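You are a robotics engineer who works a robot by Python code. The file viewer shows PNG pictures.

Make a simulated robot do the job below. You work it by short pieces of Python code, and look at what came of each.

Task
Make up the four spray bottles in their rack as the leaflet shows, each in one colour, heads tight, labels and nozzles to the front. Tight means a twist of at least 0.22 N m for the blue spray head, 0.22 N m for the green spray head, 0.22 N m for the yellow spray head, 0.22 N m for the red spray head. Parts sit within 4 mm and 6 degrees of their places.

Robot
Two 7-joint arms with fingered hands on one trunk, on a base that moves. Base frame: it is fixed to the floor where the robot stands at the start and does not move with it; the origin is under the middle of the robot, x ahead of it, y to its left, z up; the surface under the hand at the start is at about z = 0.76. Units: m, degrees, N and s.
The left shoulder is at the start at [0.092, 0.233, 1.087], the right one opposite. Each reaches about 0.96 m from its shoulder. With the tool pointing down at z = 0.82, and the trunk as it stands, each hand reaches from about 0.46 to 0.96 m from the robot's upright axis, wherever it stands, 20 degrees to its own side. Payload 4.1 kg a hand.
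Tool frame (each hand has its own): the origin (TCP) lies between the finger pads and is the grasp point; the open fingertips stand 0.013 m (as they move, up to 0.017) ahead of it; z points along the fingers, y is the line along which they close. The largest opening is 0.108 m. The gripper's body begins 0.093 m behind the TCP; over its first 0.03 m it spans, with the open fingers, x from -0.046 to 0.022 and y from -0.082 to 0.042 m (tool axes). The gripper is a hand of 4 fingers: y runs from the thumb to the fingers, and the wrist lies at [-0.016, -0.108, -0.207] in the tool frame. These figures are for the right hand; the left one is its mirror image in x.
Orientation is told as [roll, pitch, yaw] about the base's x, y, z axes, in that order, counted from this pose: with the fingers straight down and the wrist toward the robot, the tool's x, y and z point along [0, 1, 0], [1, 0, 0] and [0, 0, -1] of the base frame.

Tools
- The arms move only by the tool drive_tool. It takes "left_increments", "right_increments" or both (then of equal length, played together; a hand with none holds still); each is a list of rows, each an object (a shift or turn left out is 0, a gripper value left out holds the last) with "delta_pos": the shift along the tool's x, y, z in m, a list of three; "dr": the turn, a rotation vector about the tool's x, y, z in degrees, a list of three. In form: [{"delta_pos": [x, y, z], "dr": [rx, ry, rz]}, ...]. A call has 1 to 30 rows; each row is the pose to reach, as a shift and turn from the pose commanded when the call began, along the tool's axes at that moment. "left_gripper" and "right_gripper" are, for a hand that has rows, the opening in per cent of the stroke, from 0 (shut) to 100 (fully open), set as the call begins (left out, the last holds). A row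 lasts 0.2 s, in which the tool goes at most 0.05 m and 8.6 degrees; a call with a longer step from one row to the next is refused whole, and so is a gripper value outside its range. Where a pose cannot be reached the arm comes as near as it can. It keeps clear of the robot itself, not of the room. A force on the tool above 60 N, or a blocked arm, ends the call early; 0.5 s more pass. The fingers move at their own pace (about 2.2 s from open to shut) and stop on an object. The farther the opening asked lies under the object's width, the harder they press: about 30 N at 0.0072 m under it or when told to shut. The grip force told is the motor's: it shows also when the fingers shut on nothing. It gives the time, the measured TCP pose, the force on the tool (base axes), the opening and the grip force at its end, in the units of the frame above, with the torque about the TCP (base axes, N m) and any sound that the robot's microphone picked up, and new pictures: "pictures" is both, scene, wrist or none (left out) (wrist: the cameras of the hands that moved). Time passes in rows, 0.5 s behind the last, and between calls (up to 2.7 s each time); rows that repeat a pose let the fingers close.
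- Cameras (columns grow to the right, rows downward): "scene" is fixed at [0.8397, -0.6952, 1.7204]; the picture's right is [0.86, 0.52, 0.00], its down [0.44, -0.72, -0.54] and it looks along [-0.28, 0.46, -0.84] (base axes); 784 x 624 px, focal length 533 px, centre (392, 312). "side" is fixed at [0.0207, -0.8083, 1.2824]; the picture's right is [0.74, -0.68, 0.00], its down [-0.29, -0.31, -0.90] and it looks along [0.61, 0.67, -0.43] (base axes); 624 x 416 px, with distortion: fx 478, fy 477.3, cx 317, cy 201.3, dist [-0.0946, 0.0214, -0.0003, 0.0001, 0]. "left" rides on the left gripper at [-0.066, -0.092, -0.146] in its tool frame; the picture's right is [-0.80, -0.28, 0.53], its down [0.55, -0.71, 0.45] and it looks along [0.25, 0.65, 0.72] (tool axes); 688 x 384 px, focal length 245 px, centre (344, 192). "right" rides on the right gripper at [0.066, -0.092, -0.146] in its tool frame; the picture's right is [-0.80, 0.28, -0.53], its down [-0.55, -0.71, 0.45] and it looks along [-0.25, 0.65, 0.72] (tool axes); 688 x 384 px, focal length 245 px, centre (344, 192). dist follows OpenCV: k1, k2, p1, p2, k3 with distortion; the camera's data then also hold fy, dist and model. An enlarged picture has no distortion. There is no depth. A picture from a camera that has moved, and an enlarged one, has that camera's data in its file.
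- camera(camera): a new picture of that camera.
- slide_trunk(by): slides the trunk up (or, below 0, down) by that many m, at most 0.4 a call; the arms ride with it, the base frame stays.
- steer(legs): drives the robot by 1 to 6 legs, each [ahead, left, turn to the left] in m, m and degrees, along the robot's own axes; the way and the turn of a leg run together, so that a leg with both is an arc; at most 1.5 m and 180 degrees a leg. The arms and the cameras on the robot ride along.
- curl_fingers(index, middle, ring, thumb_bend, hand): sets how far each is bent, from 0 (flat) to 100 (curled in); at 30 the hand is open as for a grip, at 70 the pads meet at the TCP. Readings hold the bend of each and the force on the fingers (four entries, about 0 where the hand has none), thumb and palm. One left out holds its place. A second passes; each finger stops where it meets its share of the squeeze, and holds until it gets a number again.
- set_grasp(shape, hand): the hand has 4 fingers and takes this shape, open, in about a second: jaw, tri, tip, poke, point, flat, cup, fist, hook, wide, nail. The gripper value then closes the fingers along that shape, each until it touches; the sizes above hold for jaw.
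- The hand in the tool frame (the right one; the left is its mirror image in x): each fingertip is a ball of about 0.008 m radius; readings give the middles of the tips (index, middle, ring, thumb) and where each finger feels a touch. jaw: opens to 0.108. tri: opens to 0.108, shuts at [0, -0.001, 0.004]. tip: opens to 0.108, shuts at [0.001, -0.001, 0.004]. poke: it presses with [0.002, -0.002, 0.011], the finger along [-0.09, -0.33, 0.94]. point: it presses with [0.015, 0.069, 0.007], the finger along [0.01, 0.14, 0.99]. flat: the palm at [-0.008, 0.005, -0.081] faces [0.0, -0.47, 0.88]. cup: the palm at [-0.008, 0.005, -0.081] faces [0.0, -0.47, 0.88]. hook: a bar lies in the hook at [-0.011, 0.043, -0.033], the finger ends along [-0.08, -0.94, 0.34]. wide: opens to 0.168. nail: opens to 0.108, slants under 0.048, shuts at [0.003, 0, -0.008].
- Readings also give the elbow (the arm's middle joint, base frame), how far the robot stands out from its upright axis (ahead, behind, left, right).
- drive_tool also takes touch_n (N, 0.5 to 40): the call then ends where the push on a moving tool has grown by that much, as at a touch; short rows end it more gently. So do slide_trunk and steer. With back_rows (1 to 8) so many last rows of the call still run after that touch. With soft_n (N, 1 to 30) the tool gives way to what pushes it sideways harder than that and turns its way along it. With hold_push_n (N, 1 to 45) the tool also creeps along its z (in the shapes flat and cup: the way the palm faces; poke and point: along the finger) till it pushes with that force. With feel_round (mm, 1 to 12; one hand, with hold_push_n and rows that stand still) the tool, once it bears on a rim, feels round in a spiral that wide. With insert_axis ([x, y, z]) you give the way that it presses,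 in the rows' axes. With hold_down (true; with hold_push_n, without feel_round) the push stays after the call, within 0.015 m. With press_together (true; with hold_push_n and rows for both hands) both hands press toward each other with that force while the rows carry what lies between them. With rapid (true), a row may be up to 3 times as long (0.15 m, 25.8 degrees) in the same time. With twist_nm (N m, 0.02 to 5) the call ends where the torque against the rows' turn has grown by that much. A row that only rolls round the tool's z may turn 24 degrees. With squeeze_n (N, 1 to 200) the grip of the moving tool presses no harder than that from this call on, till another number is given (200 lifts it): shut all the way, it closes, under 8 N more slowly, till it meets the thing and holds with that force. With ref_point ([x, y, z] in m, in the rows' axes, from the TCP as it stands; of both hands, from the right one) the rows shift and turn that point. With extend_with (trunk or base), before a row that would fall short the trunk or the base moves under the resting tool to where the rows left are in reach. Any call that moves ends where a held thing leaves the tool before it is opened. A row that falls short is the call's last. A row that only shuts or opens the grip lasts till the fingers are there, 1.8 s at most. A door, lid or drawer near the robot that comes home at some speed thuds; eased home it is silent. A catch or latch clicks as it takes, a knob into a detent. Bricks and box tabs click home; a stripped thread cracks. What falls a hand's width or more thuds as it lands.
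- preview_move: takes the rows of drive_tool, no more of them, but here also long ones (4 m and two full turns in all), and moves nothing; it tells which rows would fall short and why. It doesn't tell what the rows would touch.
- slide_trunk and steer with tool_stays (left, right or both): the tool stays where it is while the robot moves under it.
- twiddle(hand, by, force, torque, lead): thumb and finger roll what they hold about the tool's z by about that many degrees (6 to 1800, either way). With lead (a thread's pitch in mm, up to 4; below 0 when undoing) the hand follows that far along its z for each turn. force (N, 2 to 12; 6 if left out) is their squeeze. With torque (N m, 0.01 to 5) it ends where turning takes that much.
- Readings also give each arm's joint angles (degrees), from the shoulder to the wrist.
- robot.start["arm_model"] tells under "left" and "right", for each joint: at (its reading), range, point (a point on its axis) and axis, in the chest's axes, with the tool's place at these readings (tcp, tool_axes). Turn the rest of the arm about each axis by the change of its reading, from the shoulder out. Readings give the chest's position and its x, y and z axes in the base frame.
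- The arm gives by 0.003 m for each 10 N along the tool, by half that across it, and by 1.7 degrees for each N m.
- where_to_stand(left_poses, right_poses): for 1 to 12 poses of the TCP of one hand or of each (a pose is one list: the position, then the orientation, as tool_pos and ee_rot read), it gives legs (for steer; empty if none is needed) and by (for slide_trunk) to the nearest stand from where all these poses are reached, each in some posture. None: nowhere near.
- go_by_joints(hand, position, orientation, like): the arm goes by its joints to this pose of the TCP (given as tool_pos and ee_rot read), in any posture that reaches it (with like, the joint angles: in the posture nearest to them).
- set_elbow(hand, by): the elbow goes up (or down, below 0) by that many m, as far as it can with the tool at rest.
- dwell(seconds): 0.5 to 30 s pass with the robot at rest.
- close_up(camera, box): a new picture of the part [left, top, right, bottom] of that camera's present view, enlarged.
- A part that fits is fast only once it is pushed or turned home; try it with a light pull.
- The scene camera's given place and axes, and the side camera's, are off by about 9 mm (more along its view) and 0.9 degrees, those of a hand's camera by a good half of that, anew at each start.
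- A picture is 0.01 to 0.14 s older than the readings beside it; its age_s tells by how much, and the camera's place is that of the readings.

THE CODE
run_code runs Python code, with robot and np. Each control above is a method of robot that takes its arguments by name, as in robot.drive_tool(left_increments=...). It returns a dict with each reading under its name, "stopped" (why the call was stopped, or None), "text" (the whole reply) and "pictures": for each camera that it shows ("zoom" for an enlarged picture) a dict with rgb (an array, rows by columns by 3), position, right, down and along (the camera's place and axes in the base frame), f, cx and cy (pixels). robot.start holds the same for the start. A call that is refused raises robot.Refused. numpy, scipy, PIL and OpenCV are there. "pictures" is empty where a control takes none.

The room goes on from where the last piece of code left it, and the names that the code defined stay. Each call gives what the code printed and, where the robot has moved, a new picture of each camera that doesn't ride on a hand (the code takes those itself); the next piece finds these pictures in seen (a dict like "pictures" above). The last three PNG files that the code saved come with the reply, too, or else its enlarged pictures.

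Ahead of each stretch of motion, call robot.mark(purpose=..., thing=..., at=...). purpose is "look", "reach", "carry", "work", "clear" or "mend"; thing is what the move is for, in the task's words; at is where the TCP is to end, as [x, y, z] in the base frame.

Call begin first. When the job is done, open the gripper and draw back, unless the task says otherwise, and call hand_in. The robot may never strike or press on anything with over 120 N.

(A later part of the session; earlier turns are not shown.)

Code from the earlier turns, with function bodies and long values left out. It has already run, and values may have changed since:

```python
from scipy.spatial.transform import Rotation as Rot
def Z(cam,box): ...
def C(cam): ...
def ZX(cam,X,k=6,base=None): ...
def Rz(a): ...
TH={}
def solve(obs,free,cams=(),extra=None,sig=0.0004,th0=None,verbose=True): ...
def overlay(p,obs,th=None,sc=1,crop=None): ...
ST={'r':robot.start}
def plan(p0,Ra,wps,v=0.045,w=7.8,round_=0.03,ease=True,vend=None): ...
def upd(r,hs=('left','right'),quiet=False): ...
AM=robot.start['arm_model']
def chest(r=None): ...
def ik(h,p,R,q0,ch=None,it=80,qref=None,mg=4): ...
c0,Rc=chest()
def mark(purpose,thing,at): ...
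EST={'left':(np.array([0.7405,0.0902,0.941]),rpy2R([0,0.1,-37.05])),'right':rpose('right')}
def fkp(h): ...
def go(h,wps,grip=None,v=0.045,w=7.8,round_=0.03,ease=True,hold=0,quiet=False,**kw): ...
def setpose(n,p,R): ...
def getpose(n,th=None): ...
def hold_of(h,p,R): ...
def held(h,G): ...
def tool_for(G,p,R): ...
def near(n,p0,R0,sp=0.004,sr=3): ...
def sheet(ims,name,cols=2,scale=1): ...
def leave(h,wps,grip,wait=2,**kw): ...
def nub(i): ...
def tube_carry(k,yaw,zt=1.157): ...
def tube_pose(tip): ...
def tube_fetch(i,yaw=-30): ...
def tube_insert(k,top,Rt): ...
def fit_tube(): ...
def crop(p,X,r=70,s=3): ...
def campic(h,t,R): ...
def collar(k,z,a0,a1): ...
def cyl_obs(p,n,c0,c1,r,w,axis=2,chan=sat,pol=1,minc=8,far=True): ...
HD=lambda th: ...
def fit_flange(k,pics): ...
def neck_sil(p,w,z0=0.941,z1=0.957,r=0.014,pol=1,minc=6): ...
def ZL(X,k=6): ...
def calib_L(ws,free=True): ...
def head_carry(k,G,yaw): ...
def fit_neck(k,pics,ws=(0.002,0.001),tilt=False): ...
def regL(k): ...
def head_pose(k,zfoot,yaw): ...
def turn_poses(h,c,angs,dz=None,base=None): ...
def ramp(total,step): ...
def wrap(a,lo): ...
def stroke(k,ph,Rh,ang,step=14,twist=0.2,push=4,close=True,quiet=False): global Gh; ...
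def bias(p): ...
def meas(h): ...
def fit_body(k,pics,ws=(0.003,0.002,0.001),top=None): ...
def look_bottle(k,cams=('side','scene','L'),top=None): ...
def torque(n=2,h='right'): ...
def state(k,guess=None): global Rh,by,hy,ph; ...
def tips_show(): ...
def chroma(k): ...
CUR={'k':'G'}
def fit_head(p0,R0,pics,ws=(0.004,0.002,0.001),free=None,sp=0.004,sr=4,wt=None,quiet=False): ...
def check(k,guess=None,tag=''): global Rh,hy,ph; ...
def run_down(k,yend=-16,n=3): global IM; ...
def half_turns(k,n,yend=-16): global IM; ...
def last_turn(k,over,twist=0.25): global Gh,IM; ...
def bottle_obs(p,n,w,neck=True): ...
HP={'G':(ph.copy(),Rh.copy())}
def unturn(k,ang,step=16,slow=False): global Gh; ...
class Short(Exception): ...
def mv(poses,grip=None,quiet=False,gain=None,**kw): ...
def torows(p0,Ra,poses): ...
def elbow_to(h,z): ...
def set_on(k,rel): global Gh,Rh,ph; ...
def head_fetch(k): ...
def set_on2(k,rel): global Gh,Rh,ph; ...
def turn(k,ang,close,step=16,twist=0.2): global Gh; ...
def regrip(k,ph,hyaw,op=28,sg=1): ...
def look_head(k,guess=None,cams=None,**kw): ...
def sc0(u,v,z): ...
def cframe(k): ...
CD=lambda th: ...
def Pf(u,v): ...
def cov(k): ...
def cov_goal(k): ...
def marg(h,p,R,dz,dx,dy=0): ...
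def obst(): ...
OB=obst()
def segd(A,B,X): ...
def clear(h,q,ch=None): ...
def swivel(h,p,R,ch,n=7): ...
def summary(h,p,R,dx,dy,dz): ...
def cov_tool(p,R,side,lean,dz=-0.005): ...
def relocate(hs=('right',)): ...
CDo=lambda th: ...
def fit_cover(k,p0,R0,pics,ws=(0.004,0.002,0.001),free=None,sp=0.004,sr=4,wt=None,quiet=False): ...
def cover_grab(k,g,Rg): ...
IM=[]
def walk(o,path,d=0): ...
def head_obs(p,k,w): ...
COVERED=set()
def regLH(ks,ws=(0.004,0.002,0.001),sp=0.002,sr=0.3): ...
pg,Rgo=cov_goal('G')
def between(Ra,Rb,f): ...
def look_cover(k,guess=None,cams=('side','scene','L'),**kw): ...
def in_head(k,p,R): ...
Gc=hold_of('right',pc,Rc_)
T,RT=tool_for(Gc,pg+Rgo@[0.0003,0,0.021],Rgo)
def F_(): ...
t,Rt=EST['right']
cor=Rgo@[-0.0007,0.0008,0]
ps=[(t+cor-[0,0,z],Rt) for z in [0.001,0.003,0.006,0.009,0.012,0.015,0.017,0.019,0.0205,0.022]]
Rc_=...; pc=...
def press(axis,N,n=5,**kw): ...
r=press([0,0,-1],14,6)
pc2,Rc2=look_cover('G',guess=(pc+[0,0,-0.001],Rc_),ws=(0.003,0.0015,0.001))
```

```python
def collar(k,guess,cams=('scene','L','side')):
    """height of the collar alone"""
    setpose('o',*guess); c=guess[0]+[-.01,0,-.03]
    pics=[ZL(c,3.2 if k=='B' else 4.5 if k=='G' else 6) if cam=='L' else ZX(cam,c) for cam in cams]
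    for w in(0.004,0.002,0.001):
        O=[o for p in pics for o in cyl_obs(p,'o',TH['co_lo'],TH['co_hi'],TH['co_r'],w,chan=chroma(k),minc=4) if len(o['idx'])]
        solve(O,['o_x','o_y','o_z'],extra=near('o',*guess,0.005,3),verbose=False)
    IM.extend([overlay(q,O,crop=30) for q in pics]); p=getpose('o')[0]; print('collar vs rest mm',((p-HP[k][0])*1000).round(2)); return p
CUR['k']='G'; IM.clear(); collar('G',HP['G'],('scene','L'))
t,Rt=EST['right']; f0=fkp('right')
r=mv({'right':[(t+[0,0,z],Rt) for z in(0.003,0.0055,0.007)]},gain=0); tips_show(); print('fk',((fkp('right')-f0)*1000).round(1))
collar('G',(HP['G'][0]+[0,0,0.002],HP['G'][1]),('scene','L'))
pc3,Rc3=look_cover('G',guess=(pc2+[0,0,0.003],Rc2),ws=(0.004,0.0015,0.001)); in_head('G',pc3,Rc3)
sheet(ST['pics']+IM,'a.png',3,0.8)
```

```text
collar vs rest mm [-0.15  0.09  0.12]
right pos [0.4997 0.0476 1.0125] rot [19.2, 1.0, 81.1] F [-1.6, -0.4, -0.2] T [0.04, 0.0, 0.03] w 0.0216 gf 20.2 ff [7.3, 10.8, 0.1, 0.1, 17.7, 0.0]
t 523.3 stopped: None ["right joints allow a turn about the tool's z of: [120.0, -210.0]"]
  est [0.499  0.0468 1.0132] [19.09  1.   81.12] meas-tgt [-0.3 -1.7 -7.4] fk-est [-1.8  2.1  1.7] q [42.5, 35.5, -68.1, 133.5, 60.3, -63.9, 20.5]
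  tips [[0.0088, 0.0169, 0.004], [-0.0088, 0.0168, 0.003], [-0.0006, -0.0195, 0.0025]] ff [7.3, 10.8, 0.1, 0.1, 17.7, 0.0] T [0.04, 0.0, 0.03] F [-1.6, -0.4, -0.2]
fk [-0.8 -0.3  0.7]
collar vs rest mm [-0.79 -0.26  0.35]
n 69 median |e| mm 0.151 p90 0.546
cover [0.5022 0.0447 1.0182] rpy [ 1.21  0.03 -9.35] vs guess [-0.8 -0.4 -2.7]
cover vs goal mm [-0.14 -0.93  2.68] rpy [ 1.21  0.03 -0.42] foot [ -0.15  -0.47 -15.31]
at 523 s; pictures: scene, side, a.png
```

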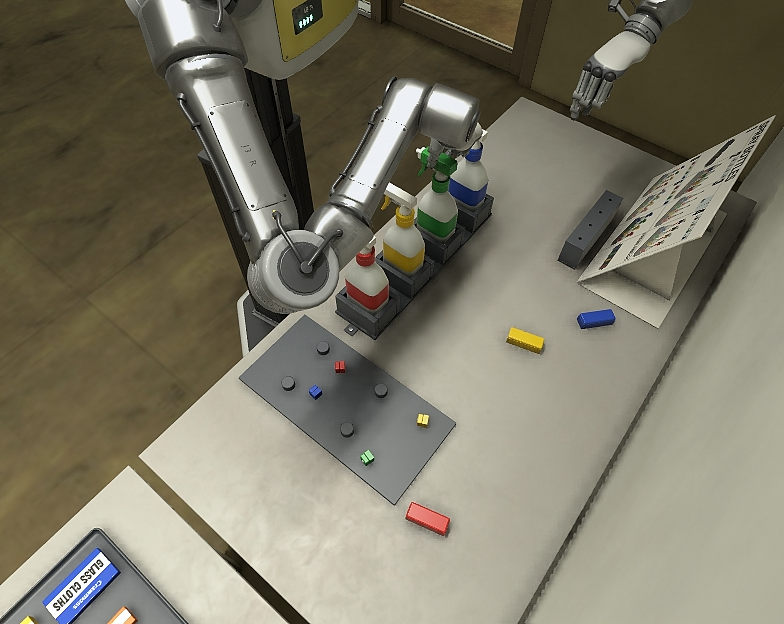

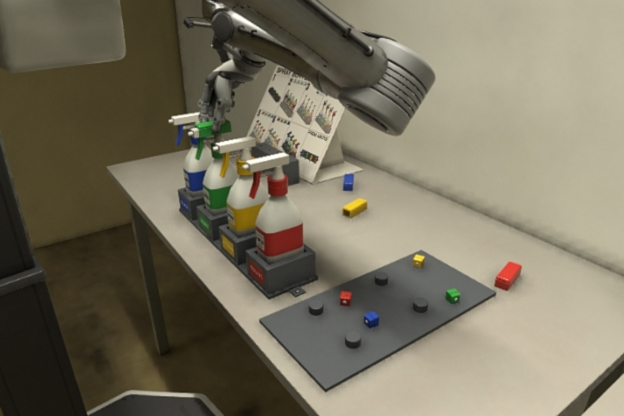

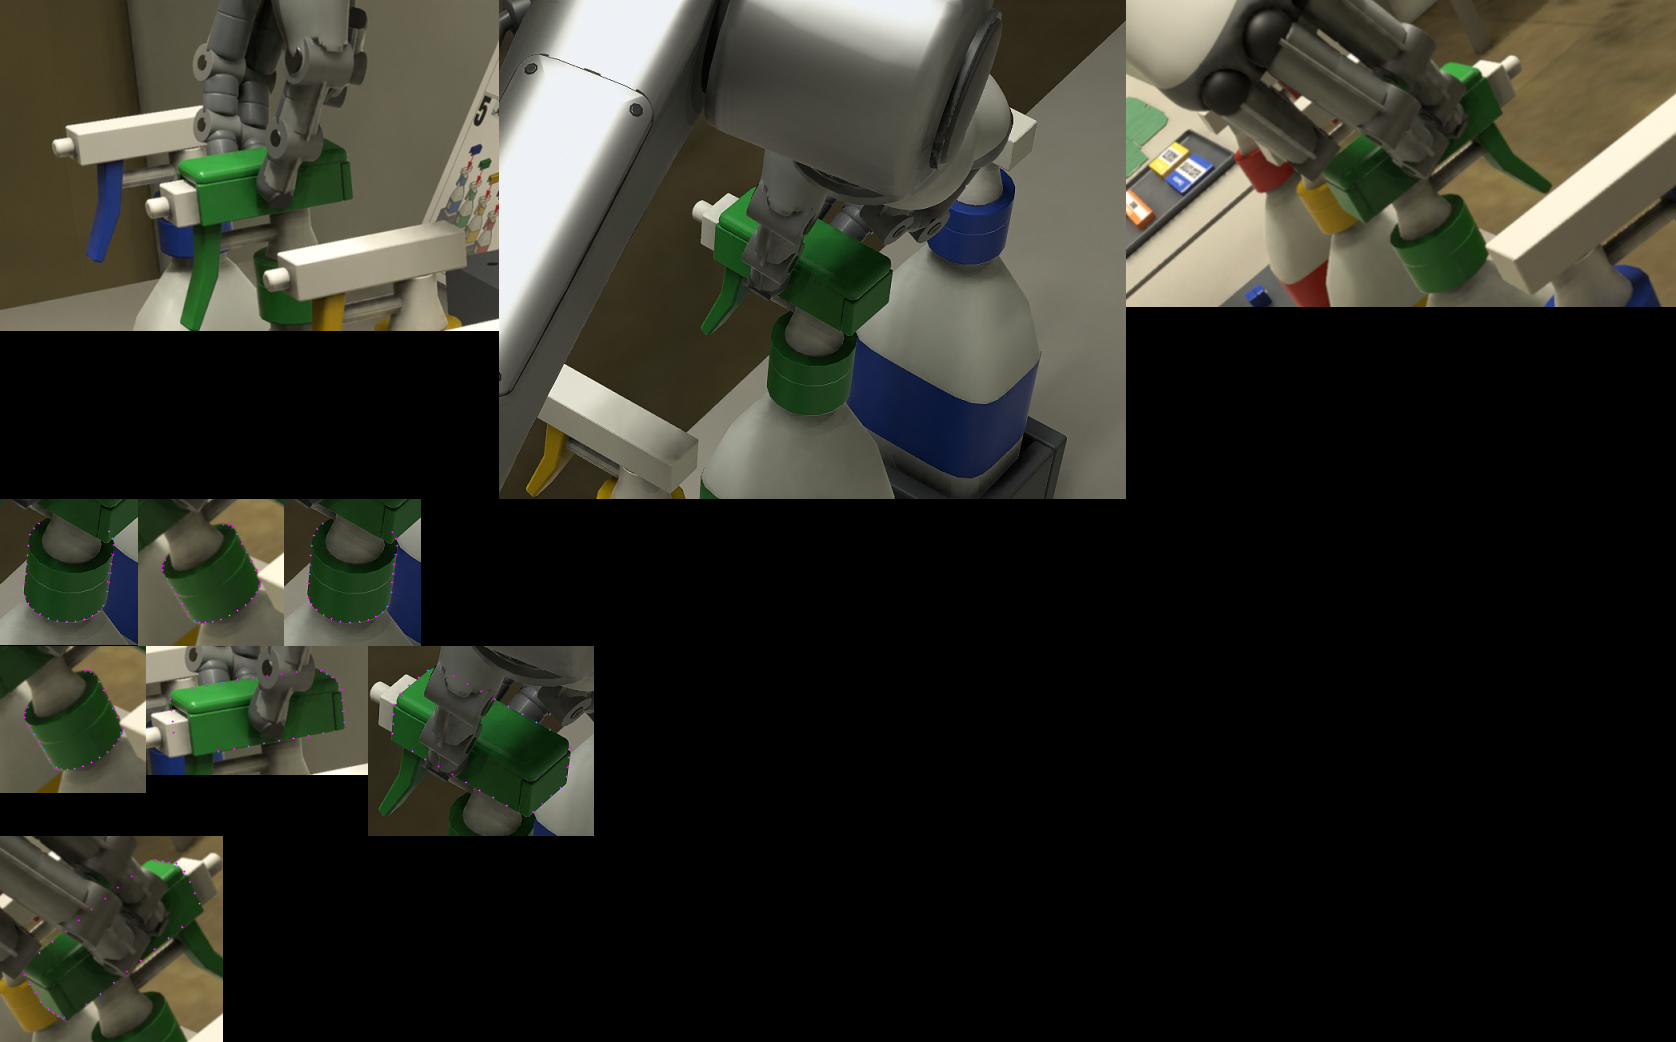

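```python
IM.clear()
t,Rt=EST['right']; f0=fkp('right')
r=mv({'right':[(t+[0.0003,0.0001,z],Rt) for z in(0.0018,0.003)]},gain=0); tips_show(); print('fk',((fkp('right')-f0)*1000).round(1))
collar('G',(HP['G'][0]+[0,0,0.0015],HP['G'][1]),('scene','L'))
pc3,Rc3=look_cover('G',guess=(pc2+[0,0,0.003],Rc2),ws=(0.003,0.0015,0.001)); in_head('G',pc3,Rc3)
sheet(ST['pics']+IM,'a.png',3,0.8)
```

```text
right pos [0.5014 0.0473 1.0173] rot [19.0, 1.1, 81.1] F [-0.3, 0.3, -0.8] T [0.01, 0.02, 0.01] w 0.0216 gf 19.8 ff [7.2, 10.6, 0.0, 0.0, 17.7, 0.0]
t 524.3 stopped: None ["right joints allow a turn about the tool's z of: [120.0, -210.0]"]
  est [0.4993 0.0469 1.0162] [19.09  1.   81.12] meas-tgt [ 1.2 -1.2  0.3] fk-est [-1.1  1.7  2. ] q [42.8, 35.6, -67.8, 133.7, 60.7, -64.1, 20.7]
  tips [[0.0088, 0.0169, 0.004], [-0.0088, 0.0168, 0.003], [-0.0006, -0.0195, 0.0025]] ff [7.2, 10.6, 0.0, 0.0, 17.7, 0.0] T [0.01, 0.02, 0.01] F [-0.3, 0.3, -0.8]
fk [ 1.1 -0.4  3.3]
collar vs rest mm [-0.18 -0.23  3.73]
n 70 median |e| mm 0.162 p90 0.558
cover [0.5029 0.0449 1.0216] rpy [ 1.32  0.1  -9.42] vs guess [-0.1 -0.3  0.6]
cover vs goal mm [ 0.49 -0.68  6.04] rpy [ 1.32  0.1  -0.49] foot [  0.45  -0.18 -11.96]
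at 524 s; pictures: scene, side, a.png
```

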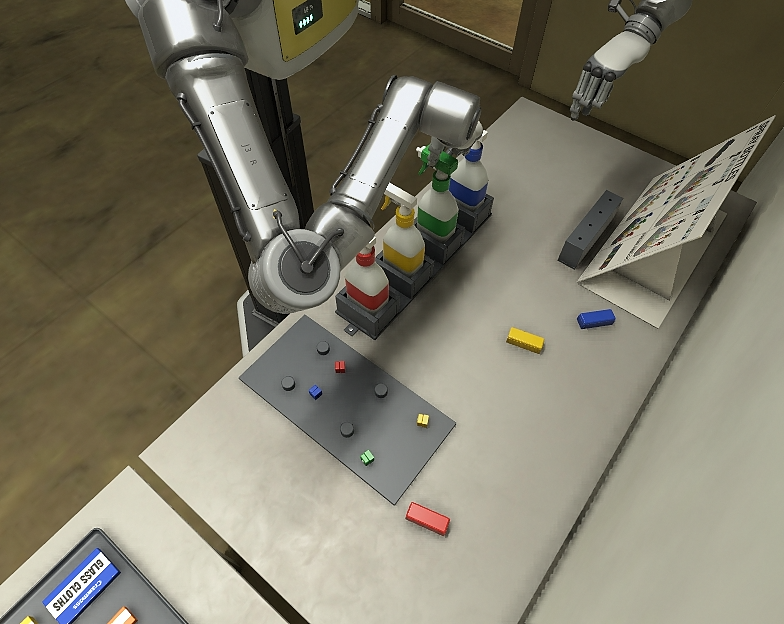

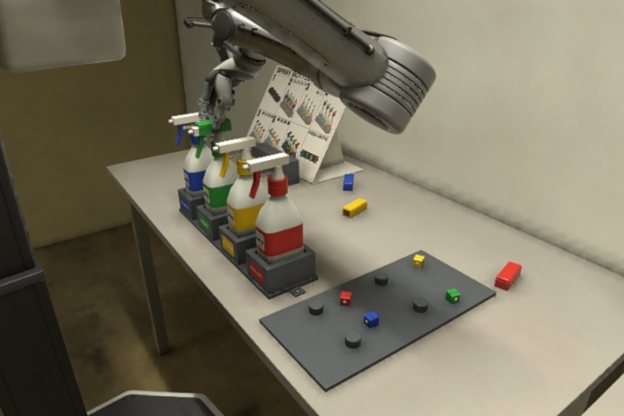

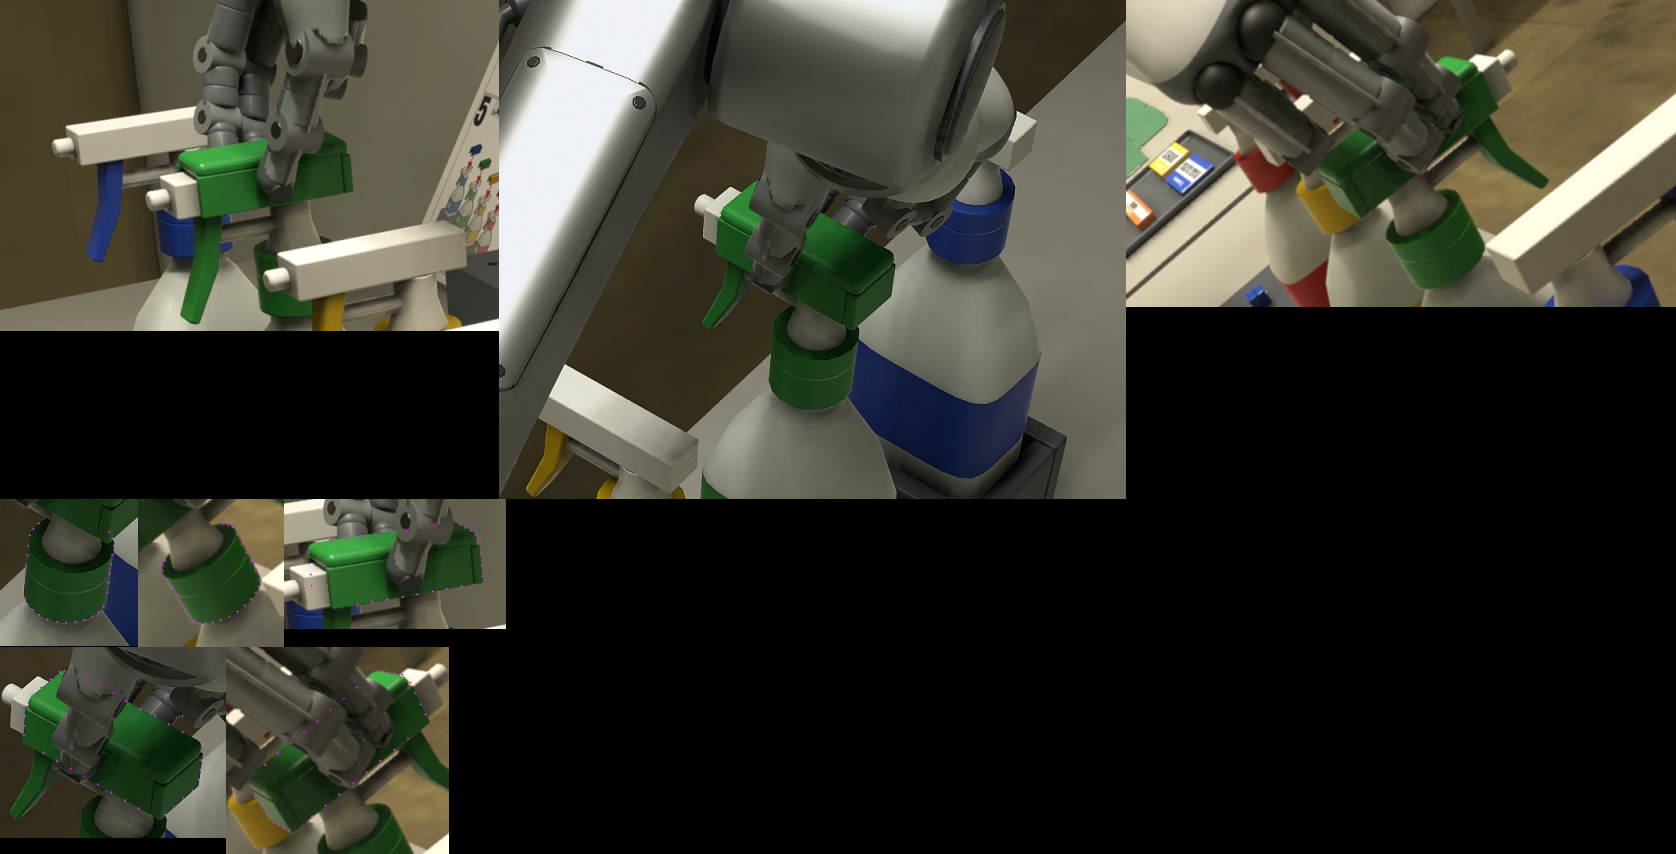

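```python
def cov_goal(k):
    p,R=HP[k]; R=Rz(Rot.from_matrix(R).as_euler('xyz',degrees=True)[2]); return p+R@[-0.0102,0,0.0063],R
def in_head(k,p,R):
    g,hR=cov_goal(k); d=hR.T@(p-g); e=Rot.from_matrix(hR.T@R).as_euler('xyz',degrees=True); low=hR.T@(p+R@[0,0,-0.022]-g)+[0,0,0.0063]
    print('cover vs goal mm',(d*1000).round(2),'rpy',e.round(2),'foot',(low*1000).round(2)); return d,e
def refit(k,cams=('scene','side')):
    p,R=cov(k); pics=[ZX(c,p,6) for c in cams]
    p,R=fit_cover(k,p,R,pics,free=['o_x','o_y','o_yaw']); TH.update({'c'+k+'_x':p[0],'c'+k+'_y':p[1],'c'+k+'_yaw':TH['o_yaw']})
IM.clear()
for k in 'BYR': refit(k)
sheet(IM,'a.png',3)
print(OB.shape if hasattr(OB,'shape') else OB, c0, chest()[0])
ch=chest()
for lean in(10,20,30):
    g,Rg=cov_tool(*cov('B'),1,lean)
    for dz in(0,0.05):
        print('lean',lean,'dz',dz,[(m,c,q.round(0).tolist(),el.round(2).tolist()) for m,c,q,el in swivel('right',g,Rg,(ch[0]+[0,0,dz],ch[1]),5)])
    g,Rg=cov_tool(*cov_goal('B'),1,lean)
    print('  place',[(m,c,round(q[2]),round(el[2],2)) for m,c,q,el in swivel('right',g,Rg,ch,5)])
```

```text
n 59 median |e| mm 0.182 p90 0.463
cover [0.9048 0.0361 0.7831] rpy [   0.      0.   -139.35] vs guess [ 0. -0.  0.]
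n 56 median |e| mm 0.141 p90 0.288
cover [ 0.7971 -0.0896  0.7831] rpy [0.   0.   7.73] vs guess [ 0.  -0.1  0. ]
n 64 median |e| mm 0.104 p90 0.242
cover [ 0.7939 -0.4983  0.7831] rpy [   0.      0.   -172.34] vs guess [0. 0. 0.]
(24, 3) [ 0.0036 -0.0016  1.0686] [0.1645 0.0016 1.3773]
lean 10 dz 0 []
lean 10 dz 0.05 []
  place [(22, np.float64(0.094), -88, np.float64(1.24)), (22, np.float64(0.094), -83, np.float64(1.2)), (22, np.float64(0.094), -78, np.float64(1.17)), (22, np.float64(0.067), -73, np.float64(1.14)), (22, np.float64(0.039), -69, np.float64(1.12))]
lean 20 dz 0 []
lean 20 dz 0.05 []
  place [(26, np.float64(0.088), -86, np.float64(1.24)), (26, np.float64(0.088), -80, np.float64(1.21)), (26, np.float64(0.088), -74, np.float64(1.17)), (26, np.float64(0.071), -69, np.float64(1.14)), (26, np.float64(0.041), -64, np.float64(1.12))]
lean 30 dz 0 [(18, np.float64(0.023), [51.0, -5.0, -95.0, 26.0, 12.0, -47.0, 153.0], [0.51, -0.13, 1.13]), (16, np.float64(0.014), [48.0, -7.0, -83.0, 22.0, 2.0, -45.0, 149.0], [0.5, -0.12, 1.12]), (13, np.float64(0.01), [47.0, -9.0, -72.0, 18.0, -7.0, -44.0, 146.0], [0.49, -0.11, 1.12]), (11, np.float64(0.011), [46.0, -11.0, -61.0, 15.0, -17.0, -42.0, 144.0], [0.49, -0.1, 1.12]), (9, np.float64(0.015), [46.0, -13.0, -50.0, 11.0, -28.0, -39.0, 143.0], [0.49, -0.09, 1.12])]
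lean 30 dz 0.05 []
  place [(30, np.float64(0.082), -84, np.float64(1.24)), (30, np.float64(0.082), -77, np.float64(1.21)), (31, np.float64(0.082), -71, np.float64(1.17)), (31, np.float64(0.071), -66, np.float64(1.14)), (31, np.float64(0.04), -61, np.float64(1.12))]
at 524 s; pictures: a.png
```

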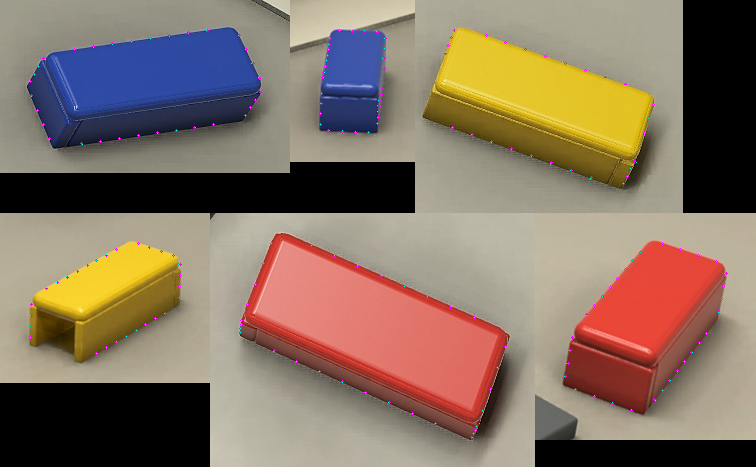

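```python
print(AM['right']['range'])
def chs(dx=0,dy=0,dz=0,turn=0):
    c,Rc__=chest(); b0=np.array([*ST['r']['robot x, y, heading'][:2],0.]); Q=Rz(turn)
    return b0+Q@(c-b0)+[dx,dy,dz],Q@Rc__
def summ(h,p,R,ch):
    o=swivel(h,p,R,ch,5)
    if not o: return '--'.ljust(24)
    return ('%d m%d c%.0f..%.0f q4 %d'%(len(o),max(x[0] for x in o),100*min(x[1] for x in o),100*max(x[1] for x in o),o[len(o)//2][2][3])).ljust(24)
for st in[(0,0,-0.04,0),(0.04,0,0,0),(0.07,0,0,0),(0,0.1,0,0),(0,0.2,0,0),(0.04,0.15,0,0),(0,0,0,15),(0,0,0,25),(0,0.1,0,20)]:
    ch=chs(*st)
    print(st,[summ('right',*cov_tool(*cov('B'),1,l),ch) for l in(10,20)],'place',[summ('right',*cov_tool(*cov_goal('B'),1,l),ch) for l in(10,20)])
sheet([C('side'),Z('scene',[200,150,400,400])],'a.png',2)
```

```text
[[-66.0, 170.0], [-23.0, 147.0], [-147.0, 147.0], [2.0, 144.0], [-164.0, 164.0], [-115.0, 115.0], [-172.0, 172.0]]
(0, 0, -0.04, 0) ['--                      ', '5 m21 c-1..3 q4 31      '] place ['5 m19 c3..9 q4 124      ', '5 m23 c3..9 q4 121      ']
(0.04, 0, 0, 0) ['5 m12 c4..6 q4 15       ', '5 m21 c0..4 q4 33       '] place ['5 m18 c3..9 q4 126      ', '5 m21 c4..9 q4 122      ']
(0.07, 0, 0, 0) ['5 m20 c0..6 q4 36       ', '5 m24 c-1..3 q4 44      '] place ['5 m15 c3..9 q4 128      ', '5 m18 c4..9 q4 126      ']
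(0, 0.1, 0, 0) ['5 m25 c3..5 q4 26       ', '5 m32 c-1..4 q4 38      '] place ['5 m11 c4..9 q4 132      ', '5 m16 c4..9 q4 128      ']
(0, 0.2, 0, 0) ['5 m40 c0..5 q4 43       ', '5 m42 c-3..3 q4 49      '] place ['5 m4 c6..9 q4 139       ', '5 m9 c6..9 q4 134       ']
(0.04, 0.15, 0, 0) ['5 m39 c-3..5 q4 52      ', '5 m39 c-5..3 q4 57      '] place ['5 m2 c3..9 q4 141       ', '5 m6 c4..9 q4 137       ']
(0, 0, 0, 15) ['5 m35 c-0..7 q4 40      ', '5 m33 c-2..4 q4 48      '] place ['5 m12 c5..9 q4 131      ', '5 m15 c5..9 q4 128      ']
(0, 0, 0, 25) ['5 m37 c-1..9 q4 57      ', '5 m40 c-4..6 q4 61      '] place ['5 m6 c7..9 q4 137       ', '5 m9 c8..9 q4 135       ']
(0, 0.1, 0, 20) ['5 m41 c-3..9 q4 63      ', '5 m45 c-4..5 q4 66      '] place ['5 m1 c9..9 q4 143       ', '5 m3 c8..9 q4 141       ']
at 524 s; pictures: a.png
```

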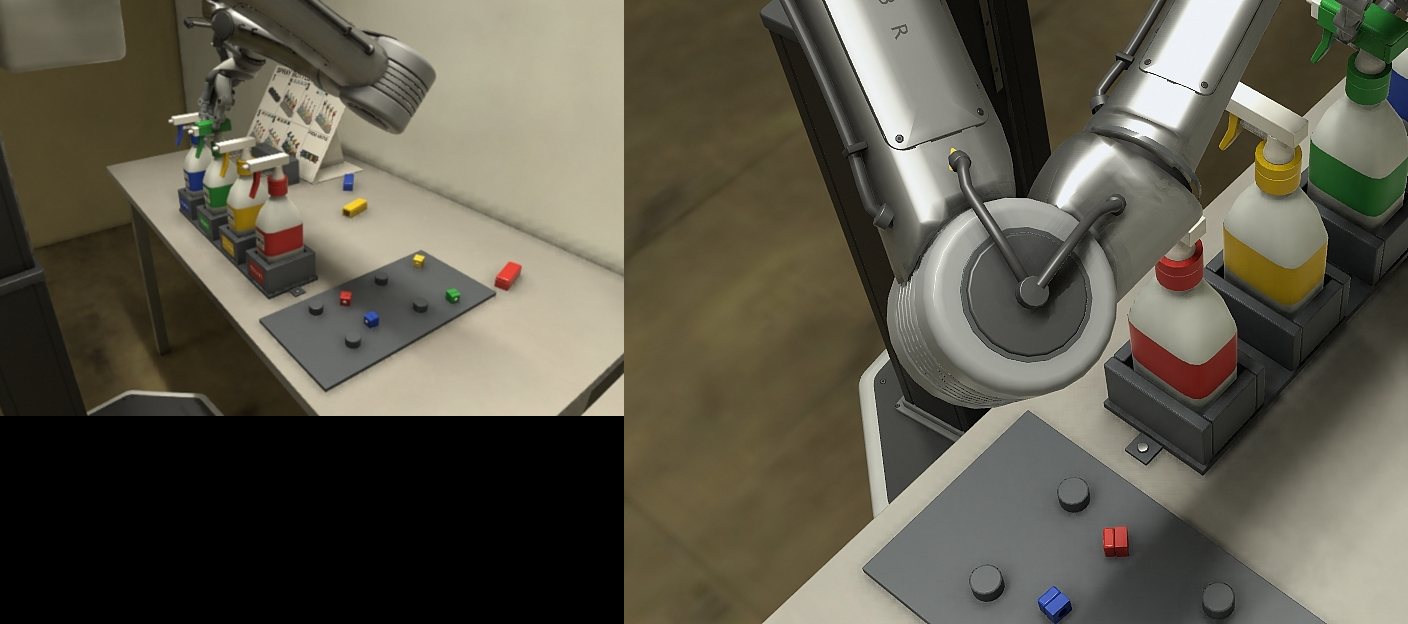

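```python
for st in[(0,0,0.04,15),(0,0,0.04,20),(0,0,0.04,25),(0.03,0,0.04,15),(0,0,0,15),(0,0.15,0.04,0)]:
    ch=chs(*st)
    print(st,[summ('right',*cov_tool(*cov('B'),1,l),ch) for l in(0,5,10)],'place',[summ('right',*cov_tool(*cov_goal('B'),1,l),ch) for l in(0,10)])
    print('      Y',[summ('right',*cov_tool(*cov('Y'),1,l),ch) for l in(-10,0,10,20)],'place',[summ('right',*cov_tool(*cov_goal('Y'),1,l),ch) for l in(20,)])
print(OB[:6])
```

```text
(0, 0, 0.04, 15) ['--                      ', '--                      ', '5 m24 c6..8 q4 15       '] place ['5 m14 c4..10 q4 129     ', '5 m16 c6..9 q4 127      ']
      Y ['5 m65 c11..16 q4 72     ', '5 m59 c9..17 q4 61      ', '5 m40 c8..14 q4 42      ', '--                      '] place ['5 m1 c9..9 q4 143       ']
(0, 0, 0.04, 20) ['4 m18 c10..10 q4 20     ', '5 m31 c6..9 q4 26       ', '5 m35 c3..9 q4 35       '] place ['5 m12 c5..10 q4 132     ', '5 m14 c6..9 q4 130      ']
      Y ['5 m67 c12..17 q4 76     ', '5 m64 c10..18 q4 66     ', '5 m50 c9..16 q4 51      ', '--                      '] place ['4 m1 c9..9 q4 143       ']
(0, 0, 0.04, 25) ['5 m36 c5..10 q4 32      ', '5 m40 c3..10 q4 40      ', '5 m40 c2..10 q4 45      '] place ['5 m9 c6..10 q4 135      ', '5 m11 c8..9 q4 133      ']
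      Y ['--                      ', '5 m66 c12..19 q4 71     ', '5 m55 c10..18 q4 57     ', '5 m32 c10..15 q4 32     '] place ['3 m1 c9..9 q4 143       ']
(0.03, 0, 0.04, 15) ['5 m17 c8..9 q4 18       ', '5 m29 c5..9 q4 29       ', '5 m32 c3..9 q4 36       '] place ['5 m12 c4..10 q4 131     ', '5 m14 c5..9 q4 130      ']
      Y ['5 m64 c12..18 q4 80     ', '5 m64 c11..18 q4 70     ', '5 m55 c9..17 q4 57      ', '5 m28 c10..14 q4 28     '] place ['4 m1 c9..9 q4 143       ']
(0, 0, 0, 15) ['5 m25 c6..7 q4 16       ', '5 m32 c2..7 q4 33       ', '5 m35 c-0..7 q4 40      '] place ['5 m10 c4..10 q4 133     ', '5 m12 c5..9 q4 131      ']
      Y ['5 m63 c11..17 q4 81     ', '5 m64 c9..17 q4 71      ', '5 m55 c7..15 q4 57      ', '5 m28 c8..12 q4 29      '] place ['--                      ']
(0, 0.15, 0.04, 0) ['--                      ', '--                      ', '5 m16 c6..6 q4 17       '] place ['5 m8 c6..10 q4 135      ', '5 m11 c6..9 q4 132      ']
      Y ['5 m45 c5..11 q4 46      ', '--                      ', '--                      ', '--                      '] place ['5 m10 c9..9 q4 134      ']
[[0.4578 0.1729 1.0057]
 [0.4924 0.1675 1.0057]
 [0.527  0.1621 1.0057]
 [0.5517 0.1583 1.0057]
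 [0.527  0.1621 0.93  ]
 [0.527  0.1621 0.87  ]]
at 524 s; pictures: none, as the robot has not moved
```

```python
print('floor points at left wall',sc0(520,88,0),sc0(400,40,0),sc0(360,25,0))
t,Rt=EST['right']
r=mv({'right':[(t+[0,0,-z],Rt) for z in(0.002,0.004)]},gain=0); tips_show()
t,Rt=EST['right']; top=t+[0,0,0.045]
mark('clear','green cover',top)
r=leave('right',[(top,Rt)],42,wait=2,v=0.025)
IM.clear(); CUR['k']='G'
pc,Rc_=look_cover('G',guess=cov_goal('G'),ws=(0.003,0.0015,0.001)); in_head('G',pc,Rc_); collar('G',HP['G'],('scene','L'))
setpose('kG',pc,Rc_); COVERED.add('G')
z1=Z('side',[175,110,245,157])
sheet(ST['pics']+[z1]+IM,'a.png',3,0.8)
```

```text
floor points at left wall [0.1276 1.8306 0.    ] [-0.644   1.8865  0.    ] [-0.9249  1.8982  0.    ]
right pos [0.5004 0.0471 1.0121] rot [19.0, 1.0, 81.1] F [0.2, 0.1, 2.0] T [0.04, 0.02, 0.06] w 0.0214 gf 20.2 ff [7.1, 11.1, 0.0, 0.1, 18.2, 0.1]
t 525.2 stopped: None ["right joints allow a turn about the tool's z of: [120.0, -210.0]"]
  est [0.4993 0.0469 1.0122] [19.09  1.   81.12] meas-tgt [ 0.5 -1.5  0.1] fk-est [-0.2  1.5  2.8] q [42.6, 35.6, -68.0, 133.3, 60.5, -63.8, 20.3]
  tips [[0.0088, 0.0169, 0.004], [-0.0088, 0.0168, 0.003], [-0.0006, -0.0195, 0.0025]] ff [7.1, 11.1, 0.0, 0.1, 18.2, 0.1] T [0.04, 0.02, 0.06] F [0.2, 0.1, 2.0]
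right pos [0.5023 0.0472 1.0569] rot [18.9, 1.1, 81.1] F [-0.1, -0.5, -0.1] T [0.03, -0.02, 0.01] w 0.0462 gf 0.1 ff [0.1, 0.0, 0.0, 0.0, 0.0, 0.0]
t 528.0 stopped: None ["right joints allow a turn about the tool's z of: [120.0, -210.0]"]
  est [0.4995 0.0468 1.0572] [19.06  1.02 81.12] meas-tgt [ 1.7 -0.9 -0.5] fk-est [-0.9  1.8  2. ] q [46.5, 36.3, -64.9, 137.1, 64.4, -66.4, 24.6]
n 83 median |e| mm 0.242 p90 0.641
cover [0.5036 0.0441 1.0183] rpy [ 1.48  0.51 -8.84] vs guess [ 0.9 -1.5  0.5]
cover vs goal mm [ 1.15 -1.35  0.5 ] rpy [1.48 0.51 0.09] foot [  0.95  -0.78 -15.19]
collar vs rest mm [ 0.31 -0.67  0.35]
at 528 s; pictures: scene, side, a.png
```

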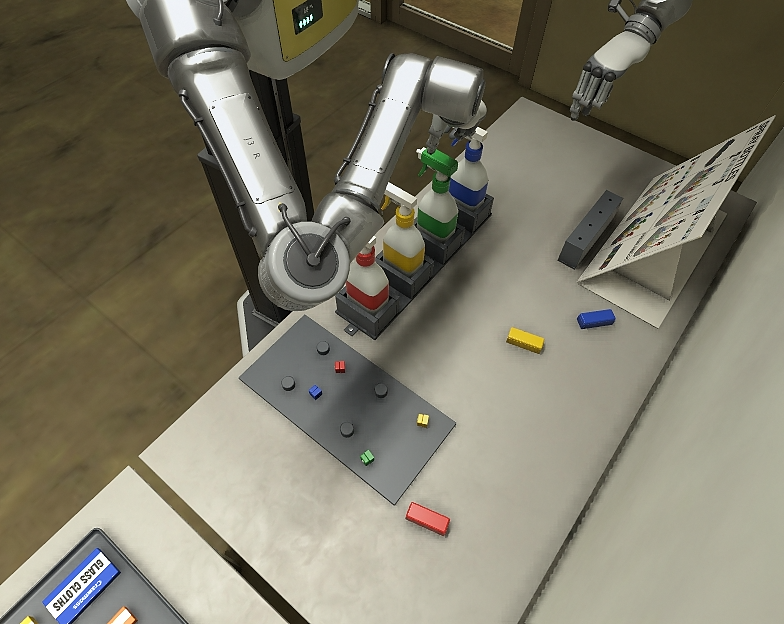

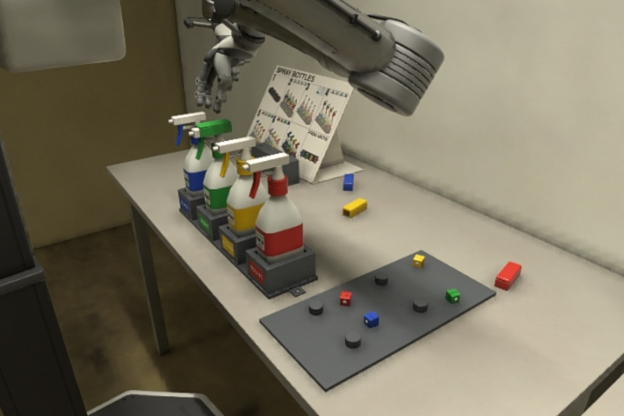

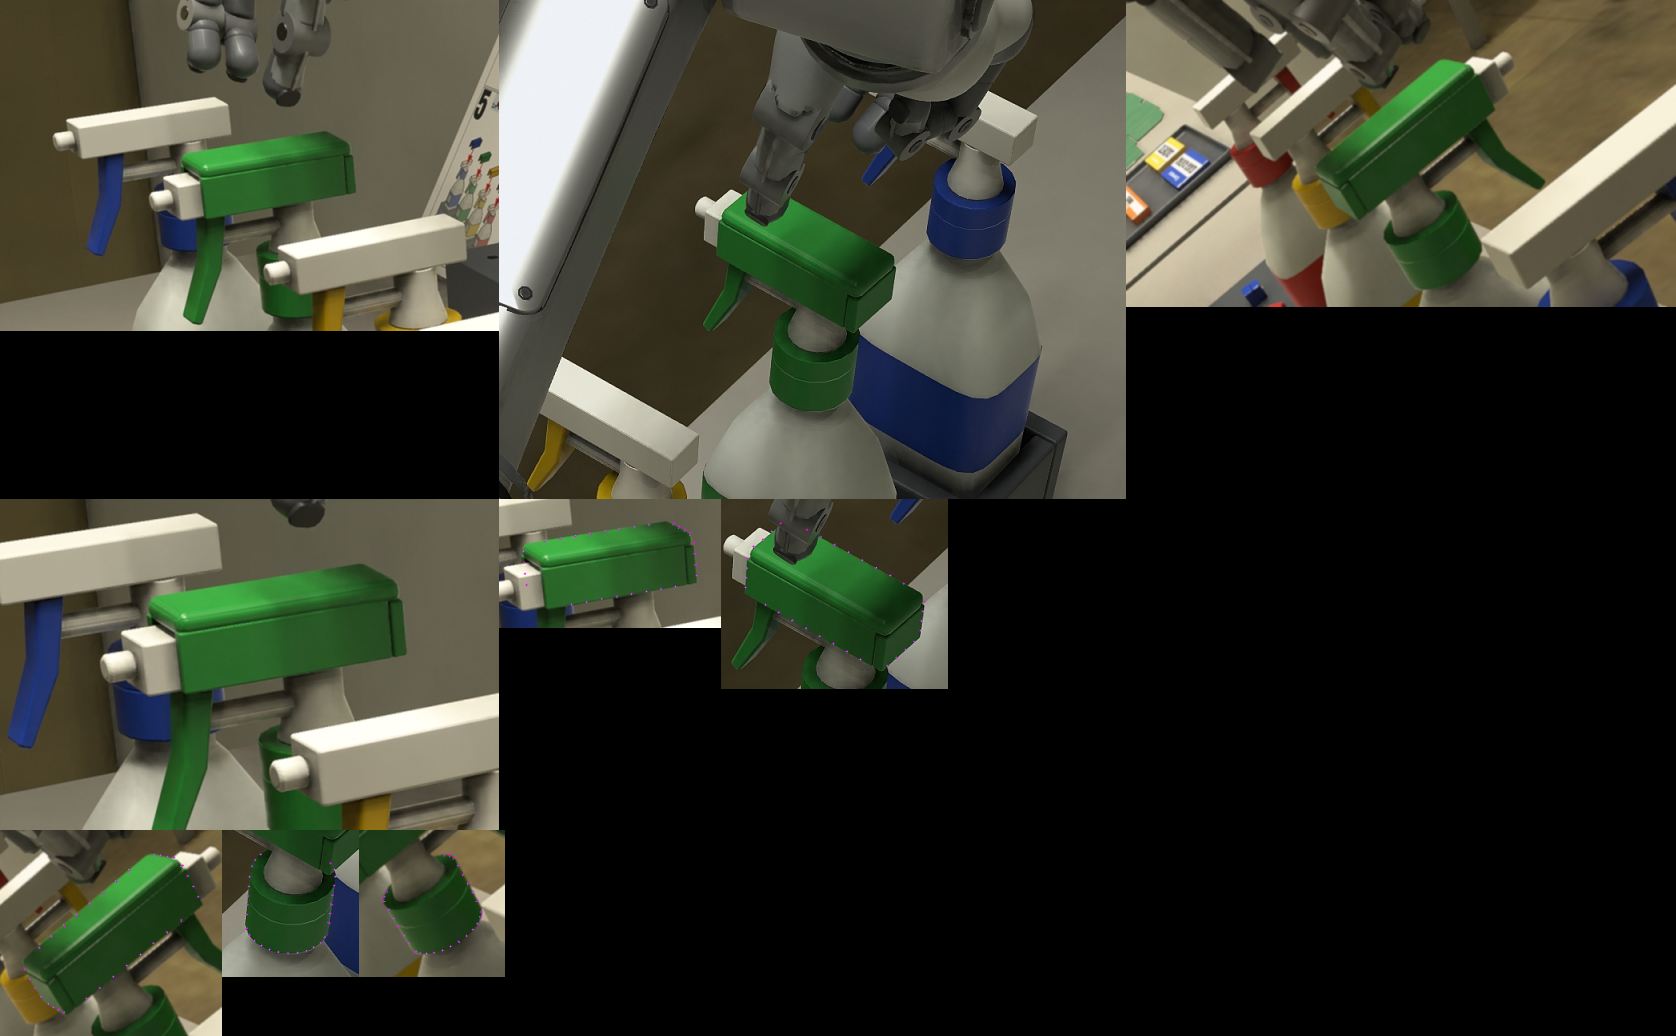

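```python
p,R=cov('B'); g,Rg=cov_tool(p+R@[0.002,0,0],R,1,10)
mark('reach','blue cover',g)
r=upd(robot.slide_trunk(by=0.04),quiet=True); print(r['stopped'],r['chest position'],r['right_tool_pos'])
r=upd(robot.steer(legs=[[0,0,18]]),quiet=True); print(r['stopped'],r['chest position'],r['robot x, y, heading'],r['right_tool_pos'],r['right_elbow'],r['left_tool_pos'],r['left_ee_rot'])
relocate(('right','left'))
def simpath(ps,q=None,every=1):
    q=np.array(ST['r']['right_joint angles'] if q is None else q,float); ch=chest()
    for i,(p_,R_) in enumerate(ps):
        q,e,el=ik('right',p_,R_,q,ch,it=25,qref=q,mg=1)
        if i%every==0 or i==len(ps)-1: print(p_.round(3),q.round(0),round(e,4),el.round(2),round(clear('right',q,ch),3))
t,Rt=EST['right']
wps=[(np.array([0.64,0.03,1.08]),between(Rt,Rg,0.4)),(np.array([0.82,0.0,0.97]),between(Rt,Rg,0.9)),(g+[-0.01,0,0.09],Rg)]
ps=plan(t,Rt,wps); print(len(ps)); print(robot.preview_move(right_increments=torows(t,Rt,ps+[(g+[0,0,0.04],Rg),(g,Rg)]))['text'][:600]); simpath(ps+[(g+[0,0,0.04],Rg),(g,Rg)],every=2)
sheet([C('left')],'a.png',1)
```

```text
None [0.1643, 0.0007, 1.4176] [0.5019, 0.0475, 1.0971]
None [0.1649, 0.0022, 1.4168] [0.1587, 0.0004, 18.2] [0.4707, 0.1508, 1.0979] [0.6304, -0.2703, 1.2163] [0.5937, 0.4139, 1.0995] [0.2, -15.0, -86.8]
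22
every row is in reach
right fingertips at the last pose, as now bent (base frame): [[0.93, 0.019, 0.775], [0.916, 0.007, 0.772], [0.87, 0.017, 0.832], [0.881, 0.057, 0.774]]
[0.48  0.142 1.097] [ 45.  38. -64. 138.  63. -66.  26.] 0.0 [ 0.63 -0.28  1.22] 0.162
[0.522 0.112 1.092] [ 39.  44. -60. 140.  55. -67.  35.] 0.0 [ 0.61 -0.33  1.21] 0.165
[0.566 0.082 1.088] [ 34.  48. -56. 141.  47. -68.  45.] 0.0 [ 0.58 -0.37  1.21] 0.171
[0.61  0.051 1.083] [ 28.  51. -52. 140.  40. -70.  54.] 0.0 [ 0.56 -0.4   1.21] 0.178
[0.651 0.028 1.073] [ 25.  51. -49. 138.  32. -74.  64.] 0.0 [ 0.54 -0.41  1.2 ] 0.174
[0.689 0.022 1.05 ] [ 23.  46. -49. 133.  22. -80.  73.] 0.0 [ 0.53 -0.39  1.17] 0.15
[0.726 0.016 1.028] [ 22.  41. -48. 126.  14. -86.  83.] 0.0 [ 0.53 -0.36  1.15] 0.122
[0.763 0.009 1.005] [ 23.  35. -48. 117.   7. -91.  92.] 0.0 [ 0.53 -0.33  1.13] 0.087
[0.8   0.003 0.982] [ 25.  30. -47. 107.   3. -95. 100.] 0.0 [ 0.53 -0.29  1.12] 0.055
[0.843 0.011 0.938] [ 29.  23. -47.  90.  -0. -94. 109.] 0.0 [ 0.54 -0.24  1.12] 0.027
[0.885 0.03  0.88 ] [ 35.  16. -49.  66.  -1. -86. 117.] 0.0 [ 0.56 -0.18  1.12] 0.032
[0.903 0.034 0.818] [ 39.  10. -52.  45.   0. -73. 122.] 0.0 [ 0.56 -0.13  1.13] 0.045
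[0.903 0.034 0.778] [ 42.   5. -56.  29.   2. -62. 126.] 0.0 [ 0.55 -0.09  1.14] 0.041
at 531 s; pictures: scene, side, a.png
```

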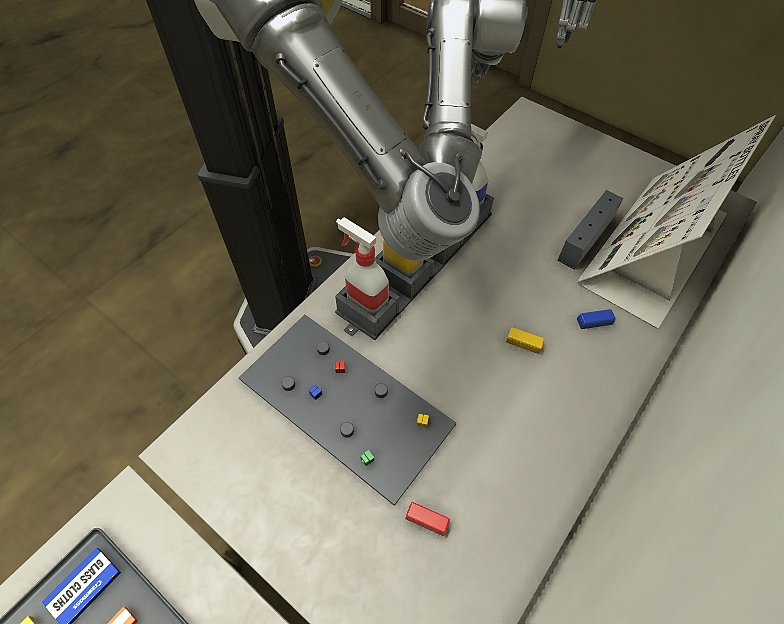

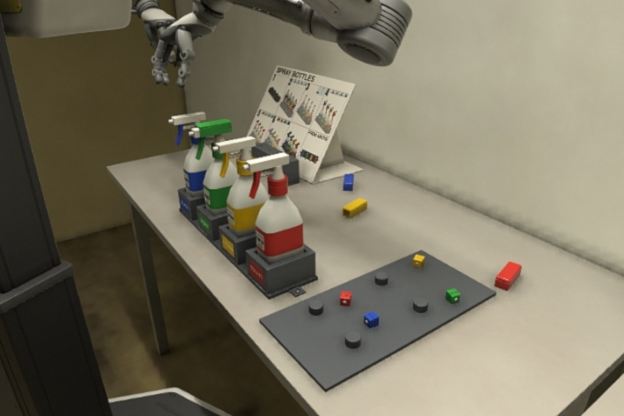

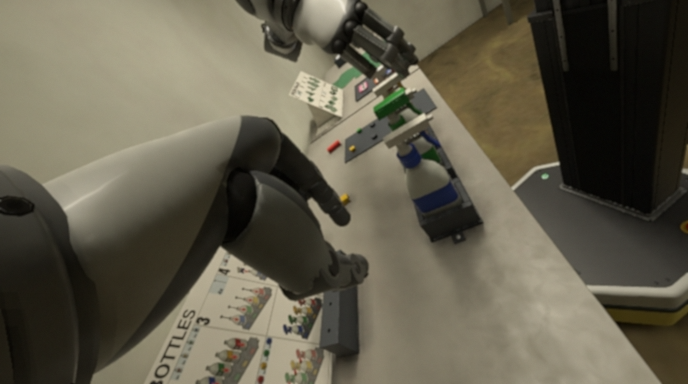

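```python
for m,c,q,el in swivel('right',t,Rt,chest(),7):
    print(m,c,q.round(0),el.round(2))
q0=[x for x in swivel('right',t,Rt,chest(),7) if x[3][2]>1.28][-1][2]
simpath(ps+[(g+[0,0,0.04],Rg),(g,Rg)],q0,every=3)
```

```text
6 0.17 [ 65.  43. -85. 137.  62. -46.  34.] [ 0.68 -0.26  1.33]
6 0.17 [ 60.  42. -80. 137.  63. -51.  31.] [ 0.67 -0.27  1.3 ]
6 0.17 [ 56.  41. -75. 137.  64. -55.  29.] [ 0.66 -0.27  1.27]
6 0.17 [ 51.  39. -70. 137.  65. -60.  27.] [ 0.65 -0.27  1.25]
7 0.169 [ 47.  37. -66. 137.  65. -65.  25.] [ 0.64 -0.27  1.23]
7 0.143 [ 44.  35. -62. 137.  65. -69.  23.] [ 0.62 -0.27  1.2 ]
7 0.119 [ 41.  33. -58. 137.  65. -73.  21.] [ 0.61 -0.27  1.18]
[0.48  0.142 1.097] [ 59.  44. -79. 138.  61. -51.  34.] 0.0 [ 0.67 -0.28  1.3 ] 0.168
[0.544 0.097 1.09 ] [ 49.  53. -74. 141.  47. -54.  50.] 0.0 [ 0.64 -0.36  1.29] 0.167
[0.61  0.051 1.083] [ 40.  59. -68. 140.  36. -59.  66.] 0.0 [ 0.6  -0.41  1.28] 0.178
[0.67  0.025 1.062] [ 35.  58. -64. 136.  25. -68.  82.] 0.0 [ 0.58 -0.42  1.25] 0.168
[0.726 0.016 1.028] [ 32.  50. -62. 127.  17. -80.  97.] 0.0 [ 0.58 -0.39  1.21] 0.157
[0.782 0.006 0.993] [ 33.  42. -61. 114.  12. -90. 110.] 0.0 [ 0.58 -0.34  1.18] 0.14
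[0.843 0.011 0.938] [ 36.  31. -60.  92.  10. -93. 121.] 0.0 [ 0.58 -0.27  1.16] 0.087
[0.893 0.034 0.868] [ 41.  19. -62.  64.  11. -84. 128.] 0.0 [ 0.59 -0.18  1.15] 0.071
[0.903 0.034 0.778] [ 44.   8. -69.  33.  13. -63. 130.] 0.0 [ 0.57 -0.11  1.15] 0.053
at 531 s; pictures: none, as the robot has not moved
```

```python
elbow_to('right',1.31)
t,Rt=EST['right']
wps=[(np.array([0.64,0.03,1.08]),between(Rt,Rg,0.4)),(np.array([0.82,0.0,0.975]),between(Rt,Rg,0.9)),(g+[-0.03,-0.015,0.145],Rg)]
r=go('right',wps,grip=40)
print(r['right_elbow'],r['chest position'],clear('right',np.array(r['right_joint angles'])))
simpath(plan(*EST['right'],[(g+[0,0,0.06],Rg),(g,Rg)]))
sheet([C('right'),C('left')],'a.png',2)
```

```text
elbow [0.675, -0.2667, 1.3129] [61.6, 42.3, -81.8, 137.3, 62.1, -49.1, 32.9] None [-1.0446  0.9114 -1.0213]
right pos [0.8743 0.0206 0.9241] rot [10.2, 0.2, -49.4] F [-0.2, 0.8, -0.5] T [0.03, -0.02, 0.01] w 0.0416 gf 0.1 ff [0.0, 0.0, 0.1, 0.0, 0.0, 0.1]
t 536.4 stopped: None ["right joints allow a turn about the tool's z of: [80.0, -210.0]"]
  est [0.8728 0.0184 0.9236] [ 10.07   0.09 -49.37] meas-tgt [-1.1 -0.7  1.1] fk-est [-0.6  1.4  2.9] q [40.1, 26.2, -60.6, 81.0, 12.5, -94.7, 128.0]
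[0.5954, -0.2278, 1.1609] [0.1655, 0.0034, 1.4174] 0.08600990558171762
[0.878 0.021 0.909] [ 40.  25. -62.  77.  12. -92. 128.] 0.0 [ 0.59 -0.22  1.16] 0.082
[0.888 0.026 0.879] [ 41.  22. -63.  69.  12. -86. 129.] 0.0 [ 0.59 -0.2   1.16] 0.077
[0.899 0.031 0.847] [ 42.  18. -65.  58.  13. -79. 129.] 0.0 [ 0.59 -0.17  1.15] 0.075
[0.903 0.034 0.813] [ 43.  14. -68.  47.  13. -72. 130.] 0.0 [ 0.58 -0.15  1.15] 0.074
[0.903 0.034 0.79 ] [ 44.  11. -70.  39.  14. -67. 131.] 0.0 [ 0.57 -0.12  1.15] 0.062
[0.903 0.034 0.778] [ 44.   9. -71.  33.  14. -63. 131.] 0.0 [ 0.57 -0.11  1.15] 0.056
at 536 s; pictures: scene, side, a.png
```

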